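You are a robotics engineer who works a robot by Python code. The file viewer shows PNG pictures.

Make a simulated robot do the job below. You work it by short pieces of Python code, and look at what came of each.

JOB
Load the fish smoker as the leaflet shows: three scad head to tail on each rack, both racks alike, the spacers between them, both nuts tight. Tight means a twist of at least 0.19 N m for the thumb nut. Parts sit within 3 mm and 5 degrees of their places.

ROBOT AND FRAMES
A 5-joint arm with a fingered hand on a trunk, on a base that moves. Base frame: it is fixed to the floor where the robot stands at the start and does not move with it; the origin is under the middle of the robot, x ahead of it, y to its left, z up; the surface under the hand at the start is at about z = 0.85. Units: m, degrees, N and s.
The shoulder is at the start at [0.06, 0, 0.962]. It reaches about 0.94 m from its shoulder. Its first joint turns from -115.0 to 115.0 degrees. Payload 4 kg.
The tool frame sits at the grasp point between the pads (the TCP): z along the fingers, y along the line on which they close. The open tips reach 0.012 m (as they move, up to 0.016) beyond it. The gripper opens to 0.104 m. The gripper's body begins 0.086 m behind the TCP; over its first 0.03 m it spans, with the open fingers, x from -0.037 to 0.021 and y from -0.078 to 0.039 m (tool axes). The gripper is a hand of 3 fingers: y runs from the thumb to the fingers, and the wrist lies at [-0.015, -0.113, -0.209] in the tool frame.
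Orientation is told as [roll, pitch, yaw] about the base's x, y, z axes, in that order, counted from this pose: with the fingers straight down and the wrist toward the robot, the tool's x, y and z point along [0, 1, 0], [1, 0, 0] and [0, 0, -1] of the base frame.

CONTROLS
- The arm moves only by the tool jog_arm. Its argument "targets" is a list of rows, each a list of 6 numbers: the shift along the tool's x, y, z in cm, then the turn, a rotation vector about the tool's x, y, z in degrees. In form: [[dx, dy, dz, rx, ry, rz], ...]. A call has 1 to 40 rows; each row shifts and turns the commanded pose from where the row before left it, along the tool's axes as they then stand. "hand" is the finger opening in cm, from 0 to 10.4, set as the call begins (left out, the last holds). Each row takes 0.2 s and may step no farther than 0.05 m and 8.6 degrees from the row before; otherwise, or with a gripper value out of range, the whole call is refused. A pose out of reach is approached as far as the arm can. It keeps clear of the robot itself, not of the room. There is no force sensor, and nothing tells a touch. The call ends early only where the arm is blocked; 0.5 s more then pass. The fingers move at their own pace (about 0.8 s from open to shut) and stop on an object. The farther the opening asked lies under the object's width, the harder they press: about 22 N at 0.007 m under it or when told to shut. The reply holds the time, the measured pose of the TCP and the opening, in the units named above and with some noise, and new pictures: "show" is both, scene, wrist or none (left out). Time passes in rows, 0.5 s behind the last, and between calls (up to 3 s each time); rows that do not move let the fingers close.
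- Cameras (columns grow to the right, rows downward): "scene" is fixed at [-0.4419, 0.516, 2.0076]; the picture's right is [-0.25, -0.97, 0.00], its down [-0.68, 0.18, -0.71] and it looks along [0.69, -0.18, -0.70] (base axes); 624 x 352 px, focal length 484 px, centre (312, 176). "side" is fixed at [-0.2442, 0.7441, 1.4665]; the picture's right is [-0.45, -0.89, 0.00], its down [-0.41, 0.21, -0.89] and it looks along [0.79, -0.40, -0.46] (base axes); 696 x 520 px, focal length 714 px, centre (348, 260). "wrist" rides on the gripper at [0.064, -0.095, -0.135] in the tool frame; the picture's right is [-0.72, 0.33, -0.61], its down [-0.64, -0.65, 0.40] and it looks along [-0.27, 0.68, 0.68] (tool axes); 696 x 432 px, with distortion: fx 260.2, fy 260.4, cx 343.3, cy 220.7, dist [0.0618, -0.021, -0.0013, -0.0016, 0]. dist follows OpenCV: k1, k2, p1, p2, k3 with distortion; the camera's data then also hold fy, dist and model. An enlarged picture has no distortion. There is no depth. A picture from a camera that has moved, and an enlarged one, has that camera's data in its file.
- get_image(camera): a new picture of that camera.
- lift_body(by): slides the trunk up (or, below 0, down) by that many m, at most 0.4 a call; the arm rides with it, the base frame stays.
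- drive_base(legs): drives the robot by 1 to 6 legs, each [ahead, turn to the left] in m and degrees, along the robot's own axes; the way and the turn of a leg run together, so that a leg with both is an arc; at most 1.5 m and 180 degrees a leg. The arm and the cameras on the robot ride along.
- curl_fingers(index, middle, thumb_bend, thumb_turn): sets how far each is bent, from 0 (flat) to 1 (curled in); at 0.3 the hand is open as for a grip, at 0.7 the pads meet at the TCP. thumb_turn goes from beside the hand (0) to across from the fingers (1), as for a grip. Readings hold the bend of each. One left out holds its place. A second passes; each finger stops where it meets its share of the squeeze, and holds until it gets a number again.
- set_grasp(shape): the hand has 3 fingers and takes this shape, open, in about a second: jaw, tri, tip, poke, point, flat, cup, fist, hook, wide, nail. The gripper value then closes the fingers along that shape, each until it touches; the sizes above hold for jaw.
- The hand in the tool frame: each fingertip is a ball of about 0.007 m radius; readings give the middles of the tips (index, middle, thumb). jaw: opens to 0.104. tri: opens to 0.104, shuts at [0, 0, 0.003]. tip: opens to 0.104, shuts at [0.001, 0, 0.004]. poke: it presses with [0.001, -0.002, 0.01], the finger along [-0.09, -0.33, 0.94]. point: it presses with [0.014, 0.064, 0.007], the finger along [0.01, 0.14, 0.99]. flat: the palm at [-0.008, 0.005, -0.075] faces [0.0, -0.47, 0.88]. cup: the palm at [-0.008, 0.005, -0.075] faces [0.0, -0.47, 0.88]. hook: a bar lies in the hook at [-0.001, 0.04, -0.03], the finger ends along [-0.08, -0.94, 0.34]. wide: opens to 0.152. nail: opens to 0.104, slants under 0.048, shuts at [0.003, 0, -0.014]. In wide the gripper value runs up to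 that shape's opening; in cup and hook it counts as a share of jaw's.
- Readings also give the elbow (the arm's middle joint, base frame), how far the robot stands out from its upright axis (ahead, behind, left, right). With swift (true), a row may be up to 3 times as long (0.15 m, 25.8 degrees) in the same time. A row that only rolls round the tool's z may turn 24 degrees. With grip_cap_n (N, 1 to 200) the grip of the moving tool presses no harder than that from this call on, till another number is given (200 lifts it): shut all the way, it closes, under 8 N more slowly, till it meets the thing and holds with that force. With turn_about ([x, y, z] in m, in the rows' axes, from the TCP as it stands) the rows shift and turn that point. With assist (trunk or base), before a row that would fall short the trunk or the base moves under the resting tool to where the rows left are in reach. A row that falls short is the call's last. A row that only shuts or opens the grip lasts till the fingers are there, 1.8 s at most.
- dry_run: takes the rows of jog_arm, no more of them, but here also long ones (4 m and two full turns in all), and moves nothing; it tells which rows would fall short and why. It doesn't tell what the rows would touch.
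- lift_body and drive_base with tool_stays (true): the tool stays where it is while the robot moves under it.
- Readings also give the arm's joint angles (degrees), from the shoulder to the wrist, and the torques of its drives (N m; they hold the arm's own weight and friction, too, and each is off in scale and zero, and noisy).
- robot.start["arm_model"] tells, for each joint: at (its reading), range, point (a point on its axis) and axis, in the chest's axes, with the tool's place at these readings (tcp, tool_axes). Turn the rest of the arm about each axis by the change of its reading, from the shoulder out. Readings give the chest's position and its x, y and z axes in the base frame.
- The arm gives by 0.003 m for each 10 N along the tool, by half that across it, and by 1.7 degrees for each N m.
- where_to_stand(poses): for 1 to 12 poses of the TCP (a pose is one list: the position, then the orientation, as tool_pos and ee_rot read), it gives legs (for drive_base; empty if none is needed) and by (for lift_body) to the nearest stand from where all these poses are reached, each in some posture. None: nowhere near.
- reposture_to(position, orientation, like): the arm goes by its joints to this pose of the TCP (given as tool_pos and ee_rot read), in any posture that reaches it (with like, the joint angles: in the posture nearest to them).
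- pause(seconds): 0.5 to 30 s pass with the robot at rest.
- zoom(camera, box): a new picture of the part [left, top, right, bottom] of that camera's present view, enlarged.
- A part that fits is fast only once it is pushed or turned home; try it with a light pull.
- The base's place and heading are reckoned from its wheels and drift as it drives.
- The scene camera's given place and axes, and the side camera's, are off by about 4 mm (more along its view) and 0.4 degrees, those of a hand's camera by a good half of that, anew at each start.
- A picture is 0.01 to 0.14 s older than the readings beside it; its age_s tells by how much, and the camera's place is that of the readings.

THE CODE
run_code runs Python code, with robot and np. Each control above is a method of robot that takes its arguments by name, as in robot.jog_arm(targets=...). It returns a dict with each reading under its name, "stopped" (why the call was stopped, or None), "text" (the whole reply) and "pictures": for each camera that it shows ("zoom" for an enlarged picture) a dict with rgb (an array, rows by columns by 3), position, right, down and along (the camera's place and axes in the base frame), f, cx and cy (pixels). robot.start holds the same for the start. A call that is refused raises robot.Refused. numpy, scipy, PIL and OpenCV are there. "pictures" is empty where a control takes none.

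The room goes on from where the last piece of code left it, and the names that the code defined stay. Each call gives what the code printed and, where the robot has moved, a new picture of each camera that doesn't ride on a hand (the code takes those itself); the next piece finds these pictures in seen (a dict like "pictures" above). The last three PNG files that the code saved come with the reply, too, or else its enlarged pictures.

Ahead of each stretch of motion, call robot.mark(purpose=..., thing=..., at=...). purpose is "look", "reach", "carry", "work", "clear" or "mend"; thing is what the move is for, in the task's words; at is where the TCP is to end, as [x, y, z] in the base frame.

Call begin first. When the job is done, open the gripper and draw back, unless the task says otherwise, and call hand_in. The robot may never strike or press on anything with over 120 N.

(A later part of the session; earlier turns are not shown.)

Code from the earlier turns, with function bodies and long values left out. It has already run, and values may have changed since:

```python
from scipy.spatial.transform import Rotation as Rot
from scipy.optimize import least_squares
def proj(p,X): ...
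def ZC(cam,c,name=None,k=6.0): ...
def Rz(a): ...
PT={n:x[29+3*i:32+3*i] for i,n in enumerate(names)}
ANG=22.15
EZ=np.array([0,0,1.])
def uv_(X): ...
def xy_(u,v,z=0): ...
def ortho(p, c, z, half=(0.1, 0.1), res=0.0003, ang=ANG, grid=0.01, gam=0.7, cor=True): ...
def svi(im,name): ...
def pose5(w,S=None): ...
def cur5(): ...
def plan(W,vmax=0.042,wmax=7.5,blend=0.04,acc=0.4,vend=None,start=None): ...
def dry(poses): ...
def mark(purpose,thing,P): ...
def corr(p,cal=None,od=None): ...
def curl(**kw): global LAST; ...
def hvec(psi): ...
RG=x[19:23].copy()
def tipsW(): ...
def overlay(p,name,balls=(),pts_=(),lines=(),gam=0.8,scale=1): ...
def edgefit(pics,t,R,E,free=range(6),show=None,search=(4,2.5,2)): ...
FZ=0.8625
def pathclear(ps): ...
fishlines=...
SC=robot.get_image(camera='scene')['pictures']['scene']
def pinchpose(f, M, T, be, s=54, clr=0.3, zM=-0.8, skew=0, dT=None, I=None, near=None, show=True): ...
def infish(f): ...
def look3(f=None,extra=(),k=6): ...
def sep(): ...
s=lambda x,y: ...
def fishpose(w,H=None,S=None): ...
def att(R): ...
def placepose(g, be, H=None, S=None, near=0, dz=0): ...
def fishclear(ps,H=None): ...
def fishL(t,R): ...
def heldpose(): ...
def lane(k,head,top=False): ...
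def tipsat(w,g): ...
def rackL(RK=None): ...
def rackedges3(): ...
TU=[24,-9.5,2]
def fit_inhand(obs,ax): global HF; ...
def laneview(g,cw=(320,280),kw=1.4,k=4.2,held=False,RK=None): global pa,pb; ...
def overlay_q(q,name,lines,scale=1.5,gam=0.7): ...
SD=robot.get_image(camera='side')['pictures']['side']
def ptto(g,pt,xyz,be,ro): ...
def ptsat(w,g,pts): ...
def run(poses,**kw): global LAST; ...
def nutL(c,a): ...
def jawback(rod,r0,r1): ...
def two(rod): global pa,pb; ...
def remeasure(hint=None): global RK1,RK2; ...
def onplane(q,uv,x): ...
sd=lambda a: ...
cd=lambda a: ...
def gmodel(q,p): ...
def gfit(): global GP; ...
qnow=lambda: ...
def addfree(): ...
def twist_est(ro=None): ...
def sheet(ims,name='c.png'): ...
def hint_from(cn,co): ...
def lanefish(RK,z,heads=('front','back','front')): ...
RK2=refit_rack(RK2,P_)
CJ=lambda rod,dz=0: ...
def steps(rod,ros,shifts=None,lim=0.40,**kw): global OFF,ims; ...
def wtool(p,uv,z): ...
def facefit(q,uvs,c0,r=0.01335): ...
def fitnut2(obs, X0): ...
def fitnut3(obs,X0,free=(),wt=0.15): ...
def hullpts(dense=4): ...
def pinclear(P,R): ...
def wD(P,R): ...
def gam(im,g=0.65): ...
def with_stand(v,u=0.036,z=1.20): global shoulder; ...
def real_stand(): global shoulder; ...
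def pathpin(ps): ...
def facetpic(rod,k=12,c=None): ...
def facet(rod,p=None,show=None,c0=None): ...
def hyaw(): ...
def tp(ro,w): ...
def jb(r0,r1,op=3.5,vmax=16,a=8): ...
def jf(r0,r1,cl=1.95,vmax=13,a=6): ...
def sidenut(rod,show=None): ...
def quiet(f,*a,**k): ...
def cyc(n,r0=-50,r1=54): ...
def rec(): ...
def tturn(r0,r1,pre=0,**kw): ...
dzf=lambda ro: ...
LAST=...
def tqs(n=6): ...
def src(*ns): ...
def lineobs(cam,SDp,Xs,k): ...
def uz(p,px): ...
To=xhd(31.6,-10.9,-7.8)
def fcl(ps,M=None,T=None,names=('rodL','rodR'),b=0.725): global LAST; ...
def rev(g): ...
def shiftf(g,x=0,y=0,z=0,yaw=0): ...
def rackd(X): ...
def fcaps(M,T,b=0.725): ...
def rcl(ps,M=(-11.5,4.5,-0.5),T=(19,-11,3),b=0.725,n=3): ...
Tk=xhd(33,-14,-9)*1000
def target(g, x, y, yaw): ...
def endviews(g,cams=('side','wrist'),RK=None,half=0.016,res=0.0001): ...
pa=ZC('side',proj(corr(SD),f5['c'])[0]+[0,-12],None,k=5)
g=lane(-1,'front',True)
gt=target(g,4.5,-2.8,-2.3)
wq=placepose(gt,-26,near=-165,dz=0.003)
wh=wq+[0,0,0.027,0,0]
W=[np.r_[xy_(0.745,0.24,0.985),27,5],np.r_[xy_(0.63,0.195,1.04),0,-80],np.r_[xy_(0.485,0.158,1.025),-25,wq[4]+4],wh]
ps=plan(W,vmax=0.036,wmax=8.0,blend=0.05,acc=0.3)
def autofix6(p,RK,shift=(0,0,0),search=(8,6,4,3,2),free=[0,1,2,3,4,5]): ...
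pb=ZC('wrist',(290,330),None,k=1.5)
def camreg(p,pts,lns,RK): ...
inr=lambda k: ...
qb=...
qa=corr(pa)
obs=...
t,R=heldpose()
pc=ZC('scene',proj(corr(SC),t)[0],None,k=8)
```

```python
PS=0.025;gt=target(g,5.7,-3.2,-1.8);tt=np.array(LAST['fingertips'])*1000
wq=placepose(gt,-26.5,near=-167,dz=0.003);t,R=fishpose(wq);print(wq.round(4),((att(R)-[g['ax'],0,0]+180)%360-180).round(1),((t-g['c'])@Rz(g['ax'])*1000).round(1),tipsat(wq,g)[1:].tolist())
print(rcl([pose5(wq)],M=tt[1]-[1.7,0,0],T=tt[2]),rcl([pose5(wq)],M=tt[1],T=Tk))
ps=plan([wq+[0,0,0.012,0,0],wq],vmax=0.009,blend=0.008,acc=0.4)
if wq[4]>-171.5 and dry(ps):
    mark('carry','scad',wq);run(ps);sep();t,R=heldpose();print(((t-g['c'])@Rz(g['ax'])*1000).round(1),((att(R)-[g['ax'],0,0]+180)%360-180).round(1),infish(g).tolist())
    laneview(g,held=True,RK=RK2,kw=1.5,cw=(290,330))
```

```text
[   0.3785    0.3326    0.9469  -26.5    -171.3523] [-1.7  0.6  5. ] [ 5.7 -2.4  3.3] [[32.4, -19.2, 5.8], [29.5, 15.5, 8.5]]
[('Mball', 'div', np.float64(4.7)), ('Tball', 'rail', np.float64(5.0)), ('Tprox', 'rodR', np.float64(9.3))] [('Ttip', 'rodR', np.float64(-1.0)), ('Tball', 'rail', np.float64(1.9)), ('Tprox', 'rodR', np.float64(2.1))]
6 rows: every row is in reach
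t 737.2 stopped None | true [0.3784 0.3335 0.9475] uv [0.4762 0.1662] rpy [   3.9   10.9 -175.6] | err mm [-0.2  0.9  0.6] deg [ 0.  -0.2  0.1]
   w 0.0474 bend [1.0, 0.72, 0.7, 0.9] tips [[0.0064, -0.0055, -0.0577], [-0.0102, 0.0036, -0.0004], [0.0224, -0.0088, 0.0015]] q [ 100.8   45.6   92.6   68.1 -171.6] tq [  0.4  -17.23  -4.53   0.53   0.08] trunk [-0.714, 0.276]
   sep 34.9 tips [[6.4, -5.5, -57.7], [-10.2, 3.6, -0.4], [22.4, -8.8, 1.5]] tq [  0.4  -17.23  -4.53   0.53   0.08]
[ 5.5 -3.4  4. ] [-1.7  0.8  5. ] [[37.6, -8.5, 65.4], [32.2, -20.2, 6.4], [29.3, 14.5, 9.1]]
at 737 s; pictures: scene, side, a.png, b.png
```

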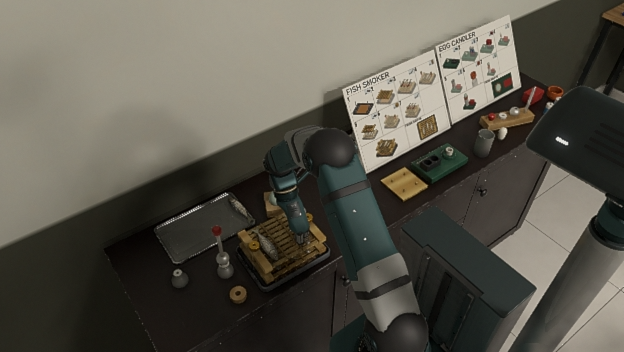

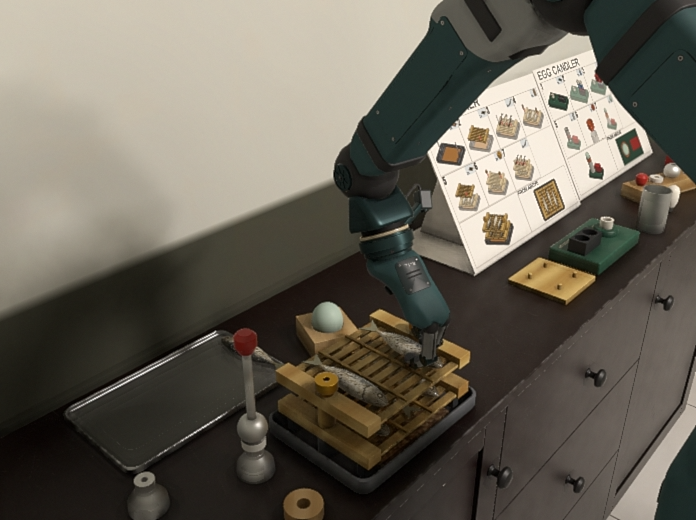

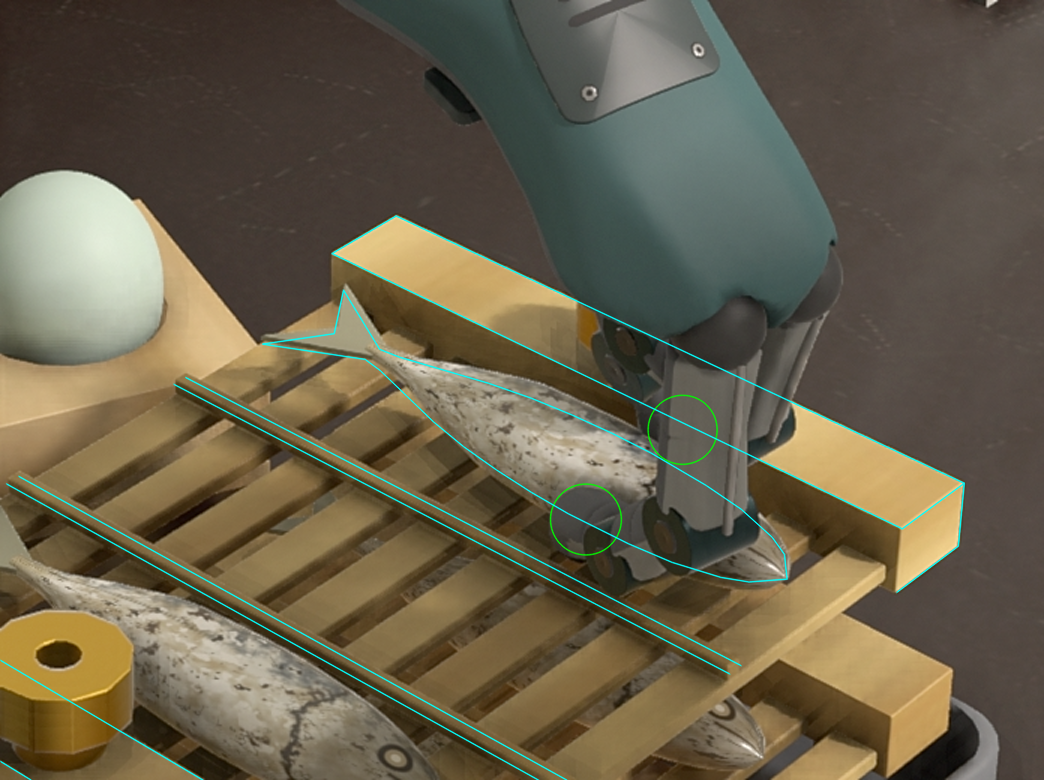

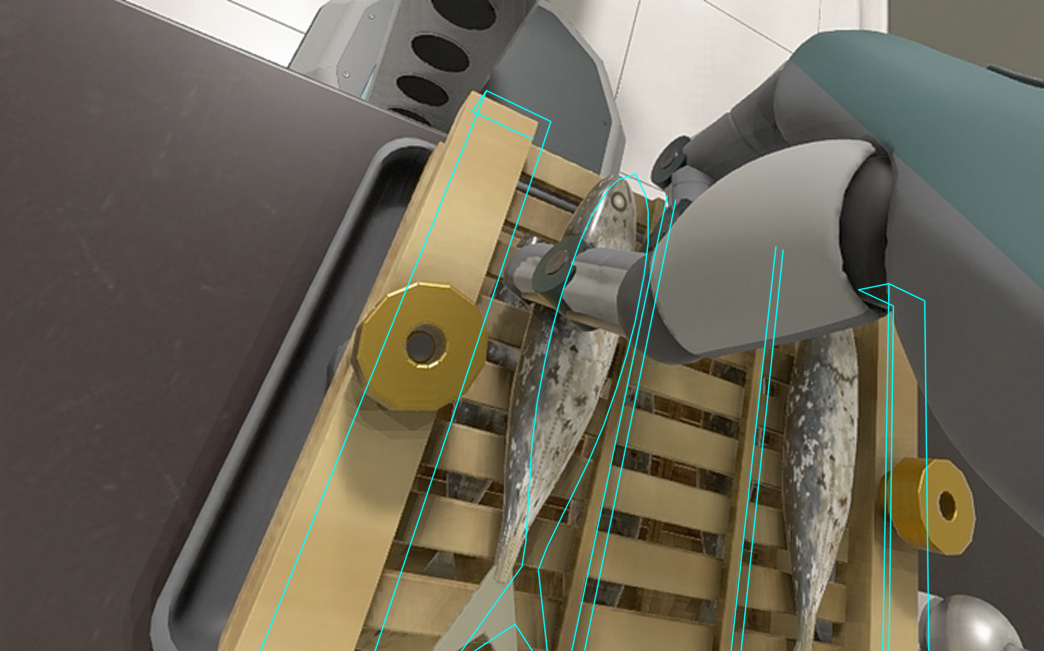

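```python
w=cur5()+np.r_[Rz(g['ax'])@np.array([0,0.0006,-0.0016]),0,0];run([pose5(w)]);t,R=heldpose();print(((t-g['c'])@Rz(g['ax'])*1000).round(1))
mark('clear','scad',w);curl(thumb_bend=0.68,thumb_turn=0.785);sep();print(infish(g).tolist())
laneview(g,RK=RK2,kw=1.5,cw=(290,330));overlay(pb,'b.png',scale=1.5,gam=0.7)
endviews(g,cams=('side','scene'))
```

```text
t 737.7 stopped None | true [0.379  0.3317 0.9468] uv [0.4761 0.1644] rpy [   3.9   10.9 -175.6] | err mm [ 0.2 -0.3  1.5] deg [ 0.  -0.2  0.2]
   w 0.0474 bend [1.0, 0.72, 0.7, 0.9] tips [[0.0064, -0.0055, -0.0577], [-0.0102, 0.0036, -0.0004], [0.0224, -0.0088, 0.0015]] q [ 100.8   45.8   92.5   68.  -171.6] tq [  0.29 -16.87  -4.43   0.46   0.07] trunk [-0.714, 0.276]
[ 5.6 -1.5  3.3]
bend [1.0, 0.72, 0.69, 0.83] w 0.049 stopped None tips [[0.0064, -0.0055, -0.0577], [-0.0102, 0.0036, -0.0004], [0.0282, -0.0123, 0.0017]]
   x,h,d [[6.4, 30.3, -49.4], [-10.2, 3.1, 1.8], [28.2, -10.8, -6.0]]
   sep 41.6 tips [[6.4, -5.5, -57.7], [-10.2, 3.6, -0.4], [28.2, -12.3, 1.7]] tq [ -0.04 -16.83  -4.41   0.49   0.07]
[[37.8, -7.1, 64.8], [32.4, -18.8, 5.8], [27.8, 22.4, 9.3]]
at 739 s; pictures: scene, side, a.png, b.png, e.png
```

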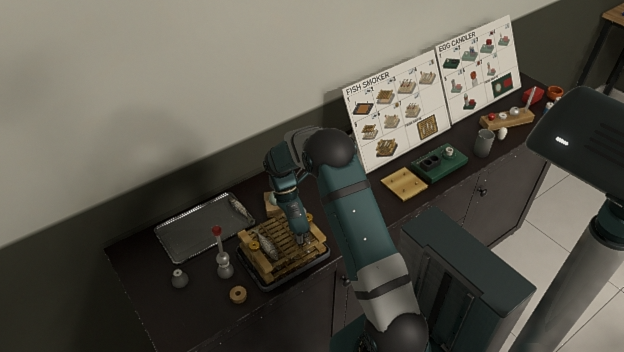

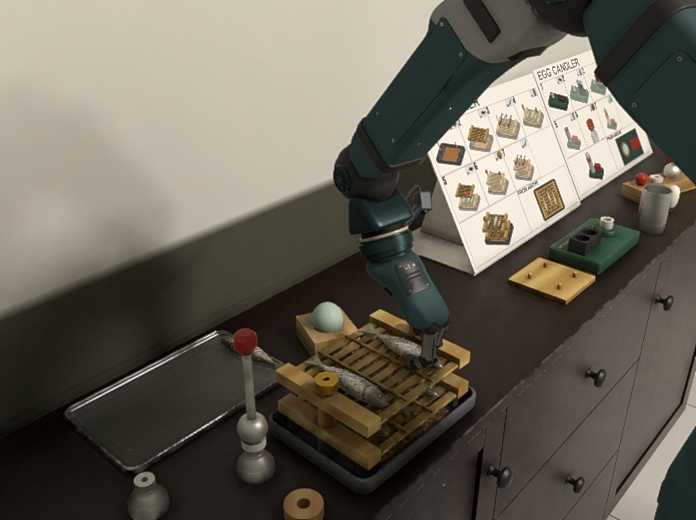

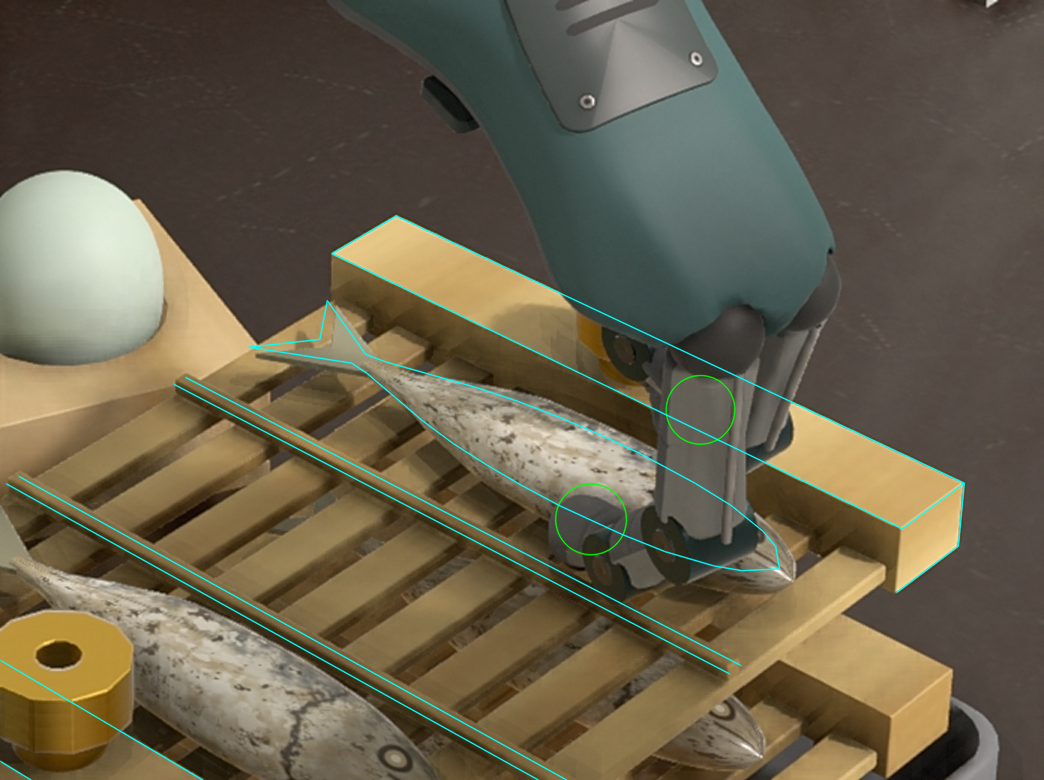

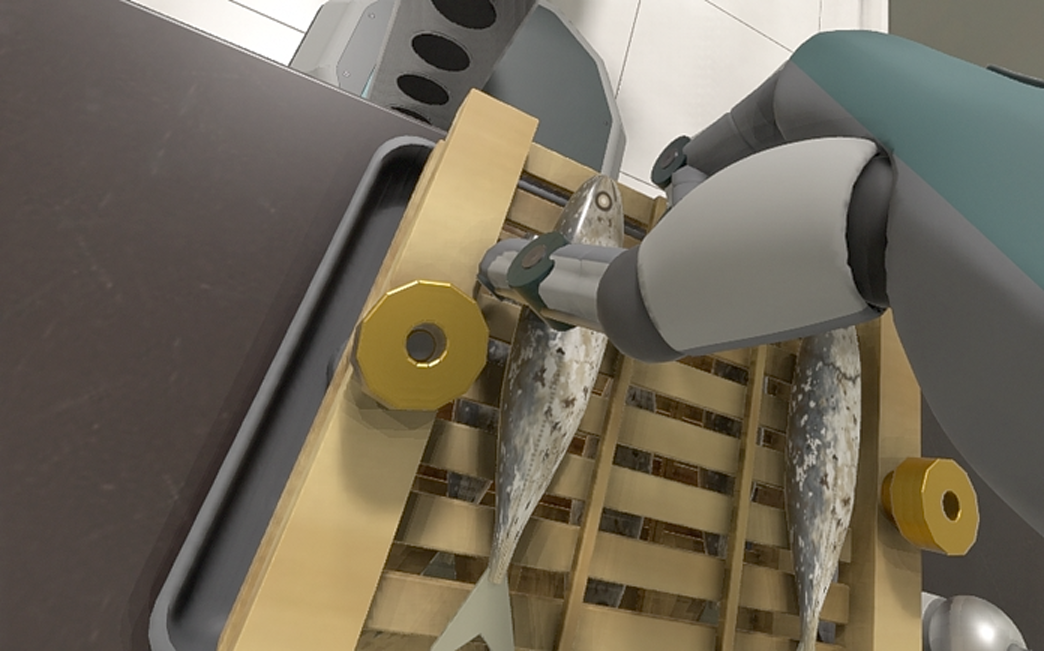

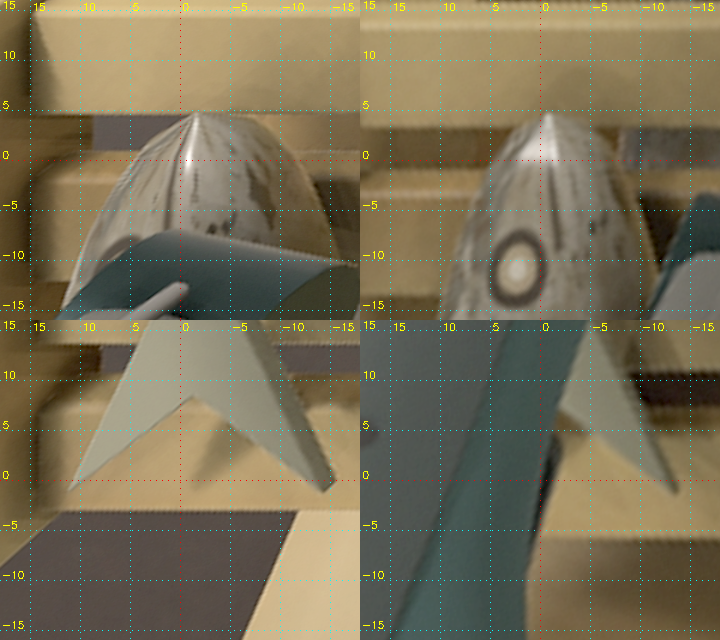

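```python
Mn=np.array(LAST['fingertips'][1]);w0=cur5();be=w0[3];tt=np.array(LAST['fingertips'])*1000
wa=ptto(g,Mn,(35,-20,21),be,-170);wb=ptto(g,Mn,(81,0,20),be,-148);wc=ptto(g,Mn,(81,1,2.0),be,-146)
ps=plan([wa,wb,wc],vmax=0.016,blend=0.008,acc=0.5);print(len(ps),rcl(ps,M=tt[1],T=tt[2],b=0.72));pathclear(ps)
for P,R in ps: print(((P+tt[1:]/1000@R.T-g['c'])@Rz(g['ax'])*1000).round(0).tolist())
if dry(ps):
    mark('reach','scad',wc);run(ps);print(infish(g).tolist())
    a,b=look3(g,k=7);overlay(a,'a.png',balls=tipsW()[1:],scale=1.5,gam=0.6);overlay(b,'b.png',balls=tipsW()[1:],scale=1.5,gam=0.6)
    pc=ZC('scene',proj(corr(SC),tipsW()[1])[0],None,k=10);overlay(pc,'c.png',balls=tipsW()[1:],scale=1.5,gam=0.6)
```

```text
7 [('Tball', 'rail', np.float64(4.1)), ('Ttip', 'rodR', np.float64(5.2)), ('Tprox', 'rodR', np.float64(7.1))]
clearance (0.028, 'thumb', 'rodR', 'D', 0.534, 'q6', 75) max D 0.534 q6 69 75
[[33.0, -19.0, 9.0], [29.0, 22.0, 12.0]]
[[37.0, -19.0, 21.0], [34.0, 22.0, 25.0]]
[[51.0, -13.0, 21.0], [53.0, 28.0, 27.0]]
[[65.0, -7.0, 20.0], [71.0, 33.0, 29.0]]
[[79.0, -1.0, 19.0], [90.0, 38.0, 30.0]]
[[81.0, 1.0, 7.0], [93.0, 39.0, 18.0]]
[[81.0, 1.0, 2.0], [94.0, 39.0, 13.0]]
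7 rows: every row is in reach
t 740.6 stopped None | true [0.3348 0.2952 0.9462] uv [0.4214 0.1471] rpy [ 14.9  14.  161.8] | err mm [-0.3 -1.3  1.1] deg [ 0.   0.1 -0. ]
   w 0.048 bend [1.0, 0.72, 0.68, 0.84] tips [[0.0064, -0.0055, -0.0577], [-0.0102, 0.0036, -0.0004], [0.0272, -0.0129, 0.0013]] q [ 103.    42.1  101.5   63.1 -146.2] tq [  0.73 -16.22  -3.73   0.6    0.01] trunk [-0.714, 0.276]
[[87.0, -0.3, 63.1], [81.8, 2.1, 3.1], [93.3, 39.6, 14.8]]
at 741 s; pictures: scene, side, a.png, b.png, c.png
```

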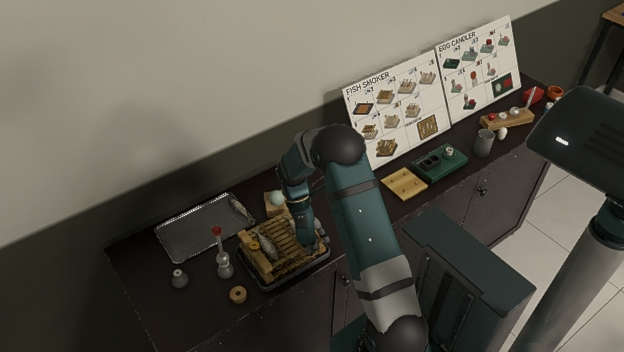

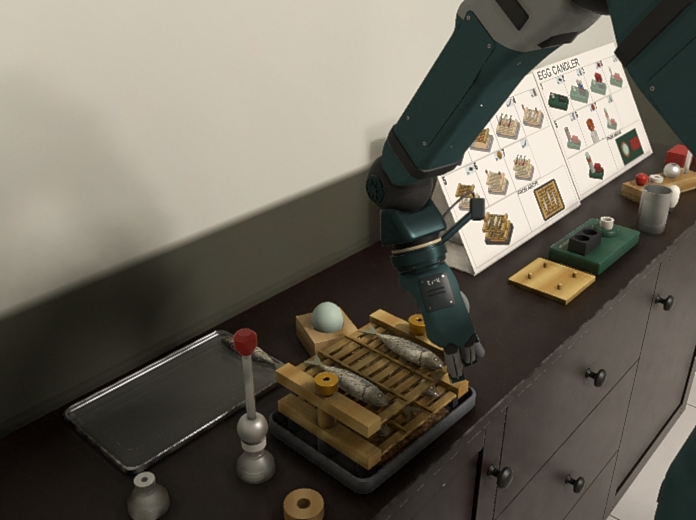

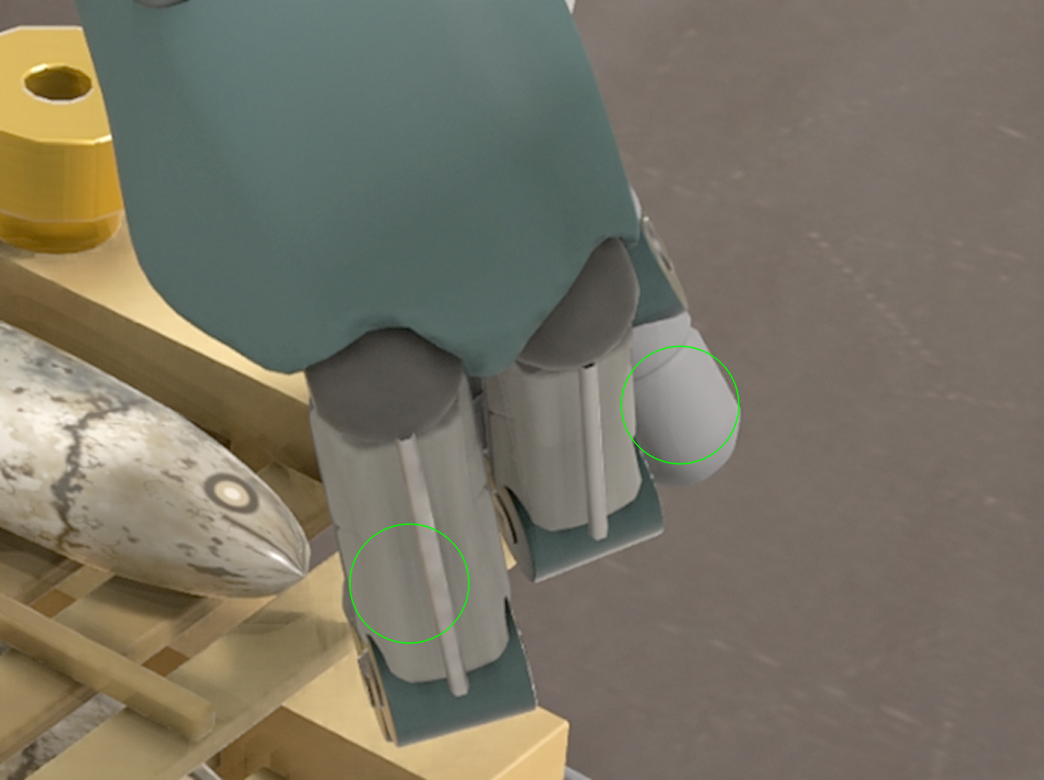

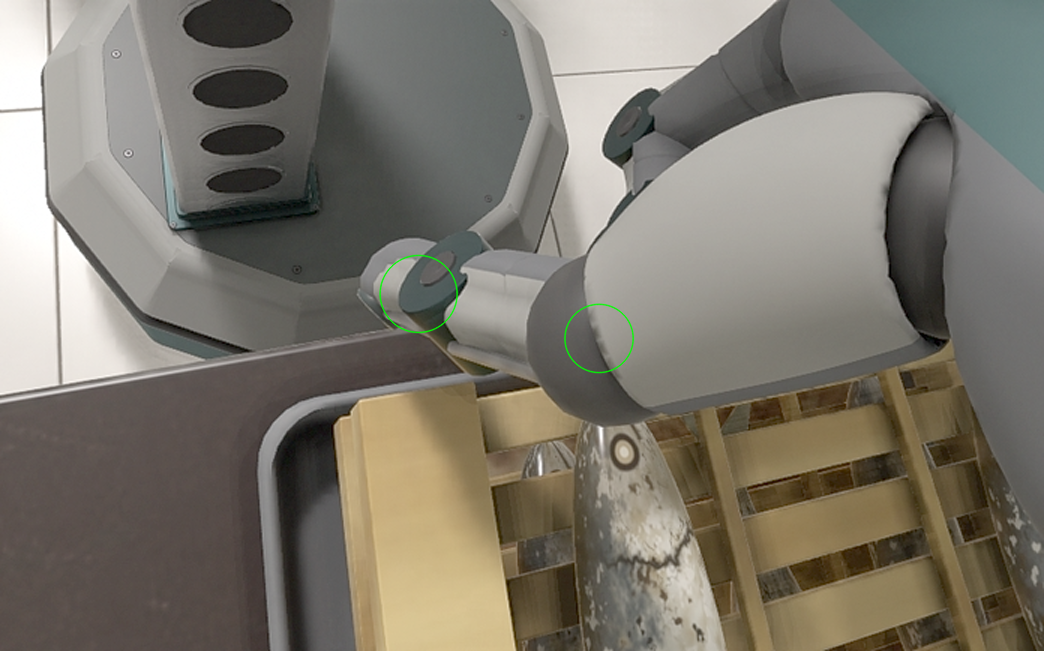

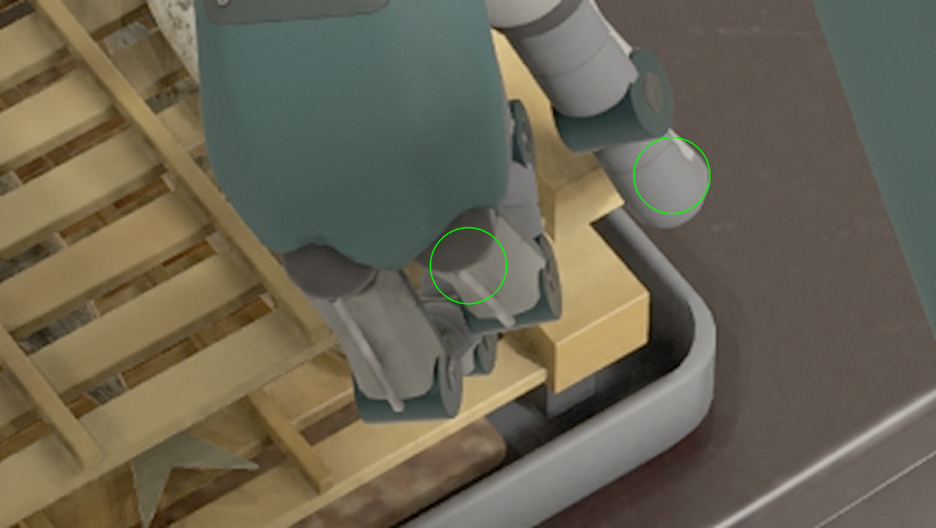

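```python
w0=cur5();w1=w0+np.r_[Rz(g['ax'])@np.array([-0.0092,-0.001,-0.0007]),0,0]
ps=[pose5(w0+(w1-w0)*f) for f in (0.4,0.7,0.9,1.0)]
mark('work','scad',w1);run(ps);print(infish(g).tolist())
endviews(g,cams=('side','scene'))
```

```text
t 741.7 stopped None | true [0.3434 0.301  0.944 ] uv [0.4316 0.1493] rpy [ 15.   13.9 162.5] | err mm [-0.1  0.4 -0.4] deg [-0.   0.2  0.3]
   w 0.048 bend [1.0, 0.72, 0.68, 0.84] tips [[0.0064, -0.0055, -0.0577], [-0.0102, 0.0036, -0.0004], [0.0272, -0.0129, 0.0013]] q [ 102.4   43.4   99.2   64.1 -146.2] tq [ -0.11 -15.8   -4.33   0.64   0.05] trunk [-0.714, 0.276]
[[76.9, -2.8, 60.9], [71.8, -0.4, 0.8], [82.9, 37.1, 12.6]]
at 742 s; pictures: scene, side, e.png
```

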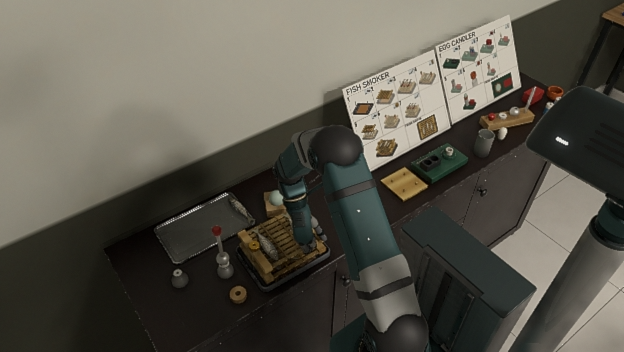

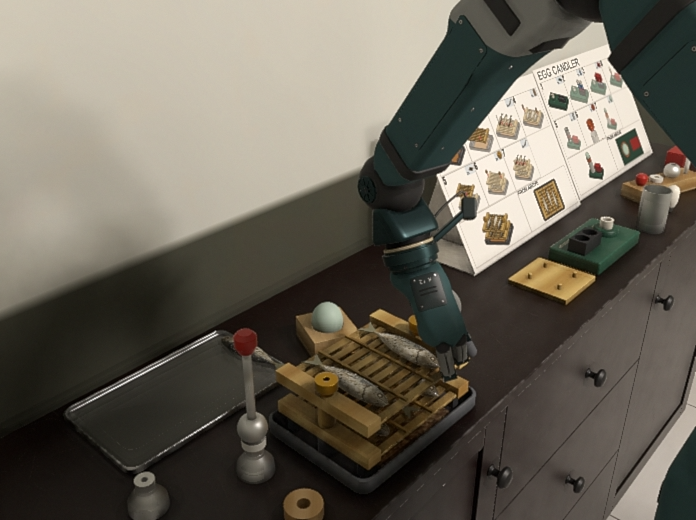

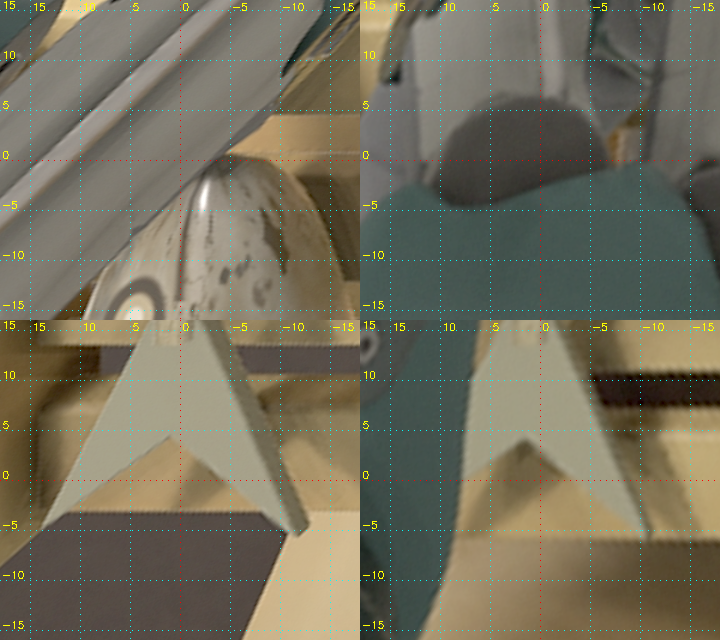

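```python
c=xy_(0.725,0.222,FZ)
p1=ZC('side',proj(corr(SD),c)[0],None,k=7);p2=ZC('scene',proj(corr(SC),c)[0],None,k=9)
svi(np.hstack([ortho(p1,c,FZ,half=(0.085,0.045),res=0.0002),ortho(p2,c,FZ,half=(0.085,0.045),res=0.0002),ortho(p2,c,0.8583,half=(0.085,0.045),res=0.0002)]),'c.png')
```

```text
at 742 s; pictures: c.png
```

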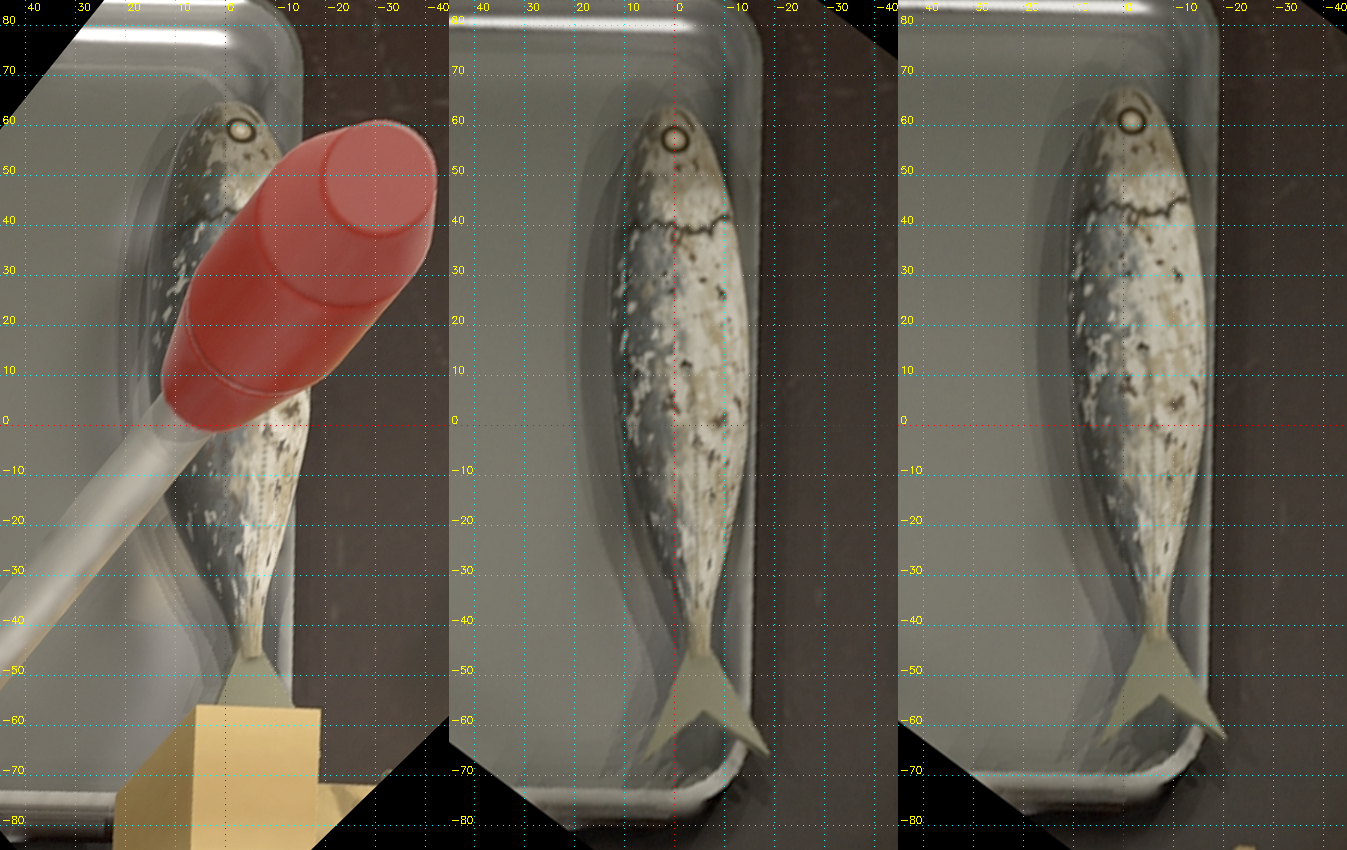

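```python
f6=dict(c=c+Rz(ANG)@np.array([-0.057,-0.006,0])+0.056*hvec(ANG+3.1),ax=ANG+3.1)
f6r=dict(c=f6['c']+Rz(ANG)@np.array([0.0012,-0.0015,0]),ax=f6['ax'])
M=np.array(LAST['fingertips'][1])*1000
wp=pinchpose(f6r,M,TU,28,s=47,clr=2.0,zM=6.0,skew=3);print(ptsat(wp,f6r,[To]))
w0=cur5();wa=w0+np.r_[0.005*hvec(g['ax'])+0.001*EZ,0,0];wb=w0+np.r_[0.006*hvec(g['ax'])+0.05*EZ,1,4]
wc=np.r_[xy_(0.57,0.18,1.02),3,-62];wd=wp+np.r_[-0.02*hvec(ANG)+0.085*EZ,-1,-3];wh=wp+[0,0,0.026,0,0]
ps=[pose5(wa)]+plan([wb,wc,wd,wh],vmax=0.042,wmax=8.3,blend=0.04,acc=0.4,start=wa);pathclear(ps);pathpin(ps);tt=np.array(LAST['fingertips'])*1000;print(rcl(ps[3:],M=tt[1],T=tt[2],b=0.72))
for P,R in ps[:5]: print(((P+tt[1:]/1000@R.T-g['c'])@Rz(g['ax'])*1000).round(0).tolist())
if dry(ps):
    mark('reach','scad',wp);run(ps);curl(thumb_bend=0.68,thumb_turn=0.748);print(infish(f6r).tolist())
    pb=ZC('wrist',(315,290),None,k=1.6);pa=ZC('side',proj(corr(SD),f6['c'])[0]+[0,-12],None,k=5)
    overlay(pa,'a.png',balls=tipsW()[1:],lines=fishlines(f6),scale=1.5,gam=0.7)
    svi(ortho(pb,c,FZ,half=(0.085,0.045),res=0.0002),'c.png')
    endviews(lane(-1,'front',True),cams=('side','scene'))
```

```text
w [ 0.6104  0.4727  0.8701 28.     16.0996] M [ 17.  -21.5   6. ] T [19.  14.9 10.3] skew 3.0
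[[18.7, 22.9, 13.6]]
clearance (0.054, 'thumb', 'rodR', 'D', 0.501, 'q6', 69) max D 0.637 q6 31 72
pin clearance mm 101.9 max D 0.637
[('Mball', 'rodR', np.float64(45.3)), ('Mball', 'rail', np.float64(51.8)), ('Mball', 'div', np.float64(55.4))]
[[77.0, -0.0, 2.0], [88.0, 37.0, 14.0]]
[[77.0, 0.0, 13.0], [89.0, 37.0, 25.0]]
[[76.0, -0.0, 39.0], [89.0, 36.0, 52.0]]
[[62.0, -3.0, 53.0], [80.0, 31.0, 68.0]]
[[45.0, -5.0, 56.0], [68.0, 25.0, 71.0]]
25 rows: every row is in reach
t 747.3 stopped None | true [0.6094 0.4721 0.8952] uv [0.7424 0.2075] rpy [7.4 9.9 2.3] | err mm [-1.  -0.6 -0.9] deg [-0.2  0.   0.2]
   w 0.048 bend [1.0, 0.72, 0.68, 0.84] tips [[0.0064, -0.0055, -0.0577], [-0.0102, 0.0036, -0.0004], [0.0272, -0.0129, 0.0013]] q [96.9 66.3 61.1 24.5 15.7] tq [ -0.04 -21.39  -5.95  -0.49   0.07] trunk [-0.714, 0.276]
bend [1.0, 0.72, 0.69, 0.83] w 0.0491 stopped None tips [[0.0064, -0.0055, -0.0577], [-0.0102, 0.0036, -0.0004], [0.0287, -0.0136, 0.0004]]
   x,h,d [[6.4, 30.3, -49.4], [-10.2, 3.1, 1.8], [28.7, -11.1, -7.9]]
[[20.7, -13.6, 90.6], [16.2, -21.6, 31.0], [16.2, 20.3, 38.1]]
at 748 s; pictures: scene, side, a.png, c.png, e.png
```

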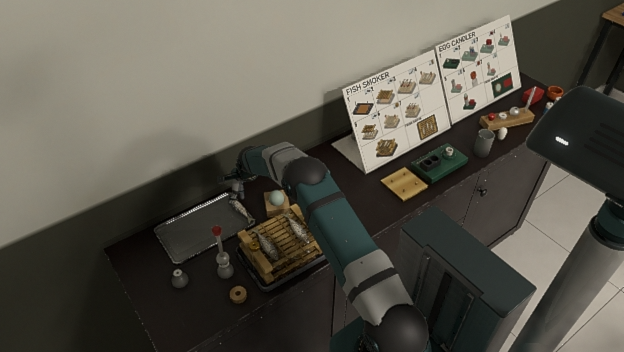

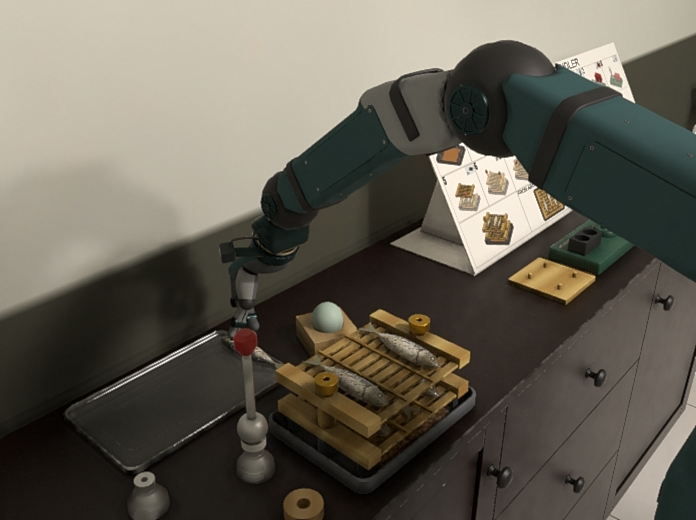

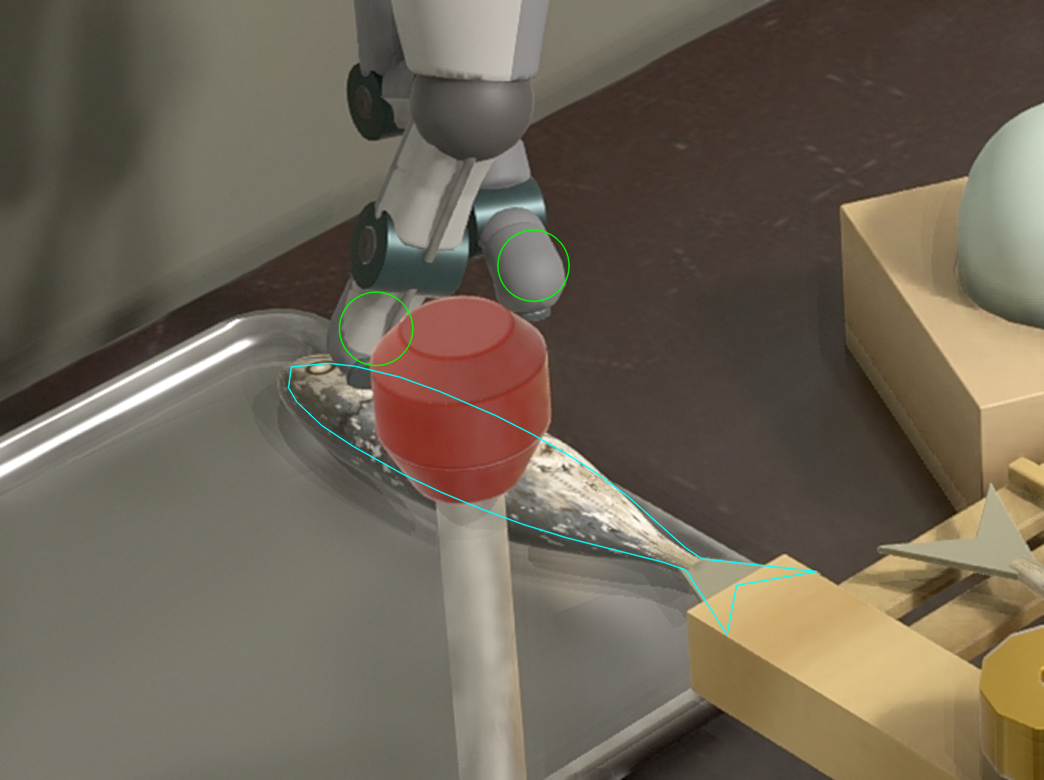

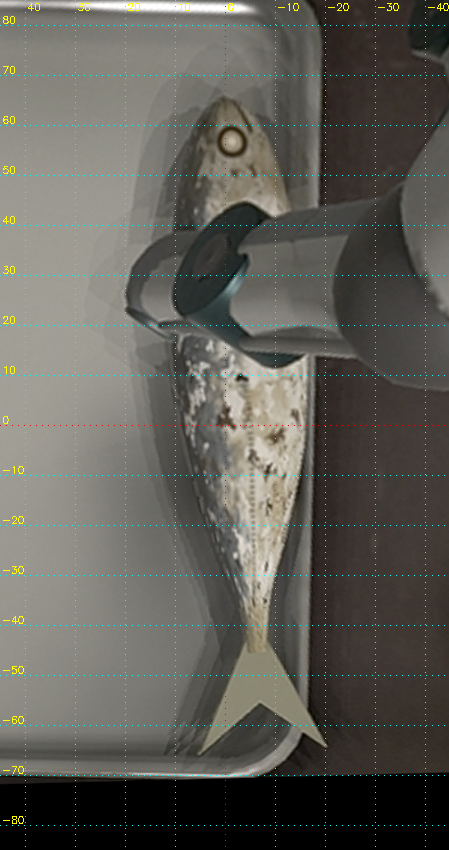

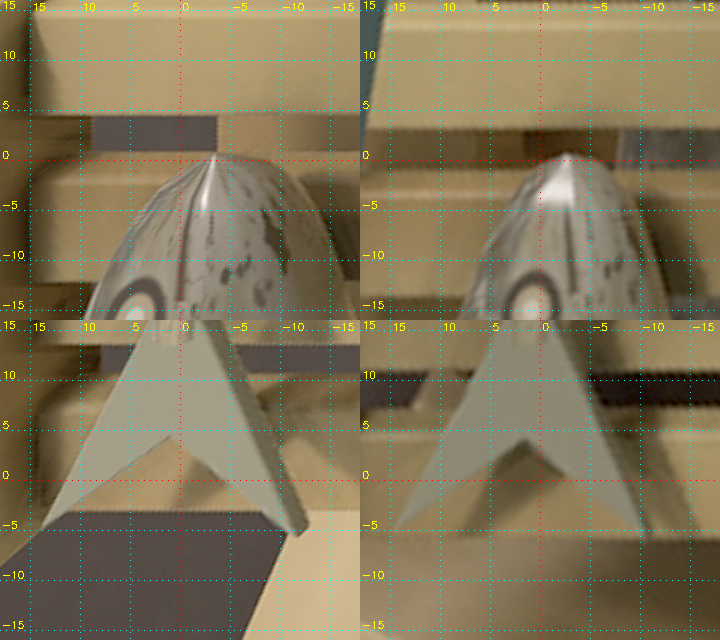

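```python
f6r=dict(c=f6['c']+Rz(ANG)@np.array([0.0016,-0.0010,0]),ax=f6['ax'])
M=np.array(LAST['fingertips'][1])*1000
w1=pinchpose(f6r,M,TU,28,s=47,clr=1.5,zM=7.0,skew=-1)
f6n=shiftf(f6r,y=17)
w2=pinchpose(shiftf(f6r,y=12),M,TU,28,s=47,clr=-0.3,zM=5.5,skew=-1);w3=pinchpose(f6n,M,TU,28,s=47,clr=-0.3,zM=1.6,skew=-1)
ps=plan([w1],vmax=0.009)+plan([w2,w3],vmax=0.005,blend=0.003,start=w1)
for P,R in ps: print(((P+np.array(LAST['fingertips'])[1:]@R.T-f6r['c'])@Rz(f6r['ax'])*1000).round(0).tolist())
pathclear(ps)
mark('work','scad',w3);run(ps,grip_cap_n=12);print(infish(f6n).tolist())
pb=ZC('wrist',(315,290),None,k=1.6);pa=ZC('side',proj(corr(SD),f6['c'])[0]+[-10,-8],None,k=6);pc=ZC('scene',proj(corr(SC),f6n['c'])[0],None,k=9)
overlay(pa,'a.png',balls=tipsW()[1:],lines=fishlines(f6n),scale=1.5,gam=0.7)
svi(np.hstack([ortho(p,f6n['c'],FZ,half=(0.08,0.04),res=0.0002,ang=f6n['ax']) for p in (pb,pc)]),'c.png')
```

```text
w [ 0.6108  0.4741  0.8707 28.     11.8501] M [ 18.3 -21.    7. ] T [17.7 15.6 10.1] skew -1.0
w [ 0.6049  0.4866  0.8693 28.     13.0348] M [ 18.3 -19.2   5.5] T [17.7 17.3  8.9] skew -1.0
w [ 0.6028  0.4911  0.8654 28.     13.4657] M [ 18.3 -19.2   1.6] T [17.7 17.3  5.2] skew -1.0
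[[17.0, -22.0, 30.0], [17.0, 20.0, 37.0]]
[[17.0, -22.0, 24.0], [17.0, 20.0, 31.0]]
[[18.0, -21.0, 15.0], [16.0, 21.0, 21.0]]
[[18.0, -21.0, 9.0], [16.0, 21.0, 15.0]]
[[18.0, -21.0, 7.0], [16.0, 21.0, 13.0]]
[[18.0, -20.0, 7.0], [16.0, 22.0, 13.0]]
[[18.0, -17.0, 7.0], [16.0, 25.0, 13.0]]
[[18.0, -13.0, 6.0], [16.0, 29.0, 12.0]]
[[18.0, -9.0, 6.0], [16.0, 33.0, 12.0]]
[[18.0, -5.0, 4.0], [16.0, 37.0, 10.0]]
[[18.0, -3.0, 2.0], [16.0, 39.0, 9.0]]
[[18.0, -2.0, 2.0], [16.0, 40.0, 8.0]]
clearance (0.081, 'palm', 'egg', 'D', 0.643, 'q6', 30) max D 0.643 q6 29 31
t 751.2 stopped None | true [0.6028 0.4909 0.8657] uv [0.7434 0.2274] rpy [6.4 9.6 5.8] | err mm [-0.  -0.2  0.3] deg [ 0.   0.  -0.2]
   w 0.0491 bend [1.0, 0.72, 0.43, 0.8] tips [[0.0064, -0.0055, -0.0577], [-0.0102, 0.0036, -0.0004], [0.0322, -0.0138, -0.0004]] q [95.3 70.  59.1 22.9 13.4] tq [  0.18 -22.31  -6.29  -0.47   0.06] trunk [-0.714, 0.276]
[[22.3, -10.1, 61.4], [18.2, -19.4, 1.9], [16.8, 25.8, 9.4]]
at 751 s; pictures: scene, side, a.png, c.png
```

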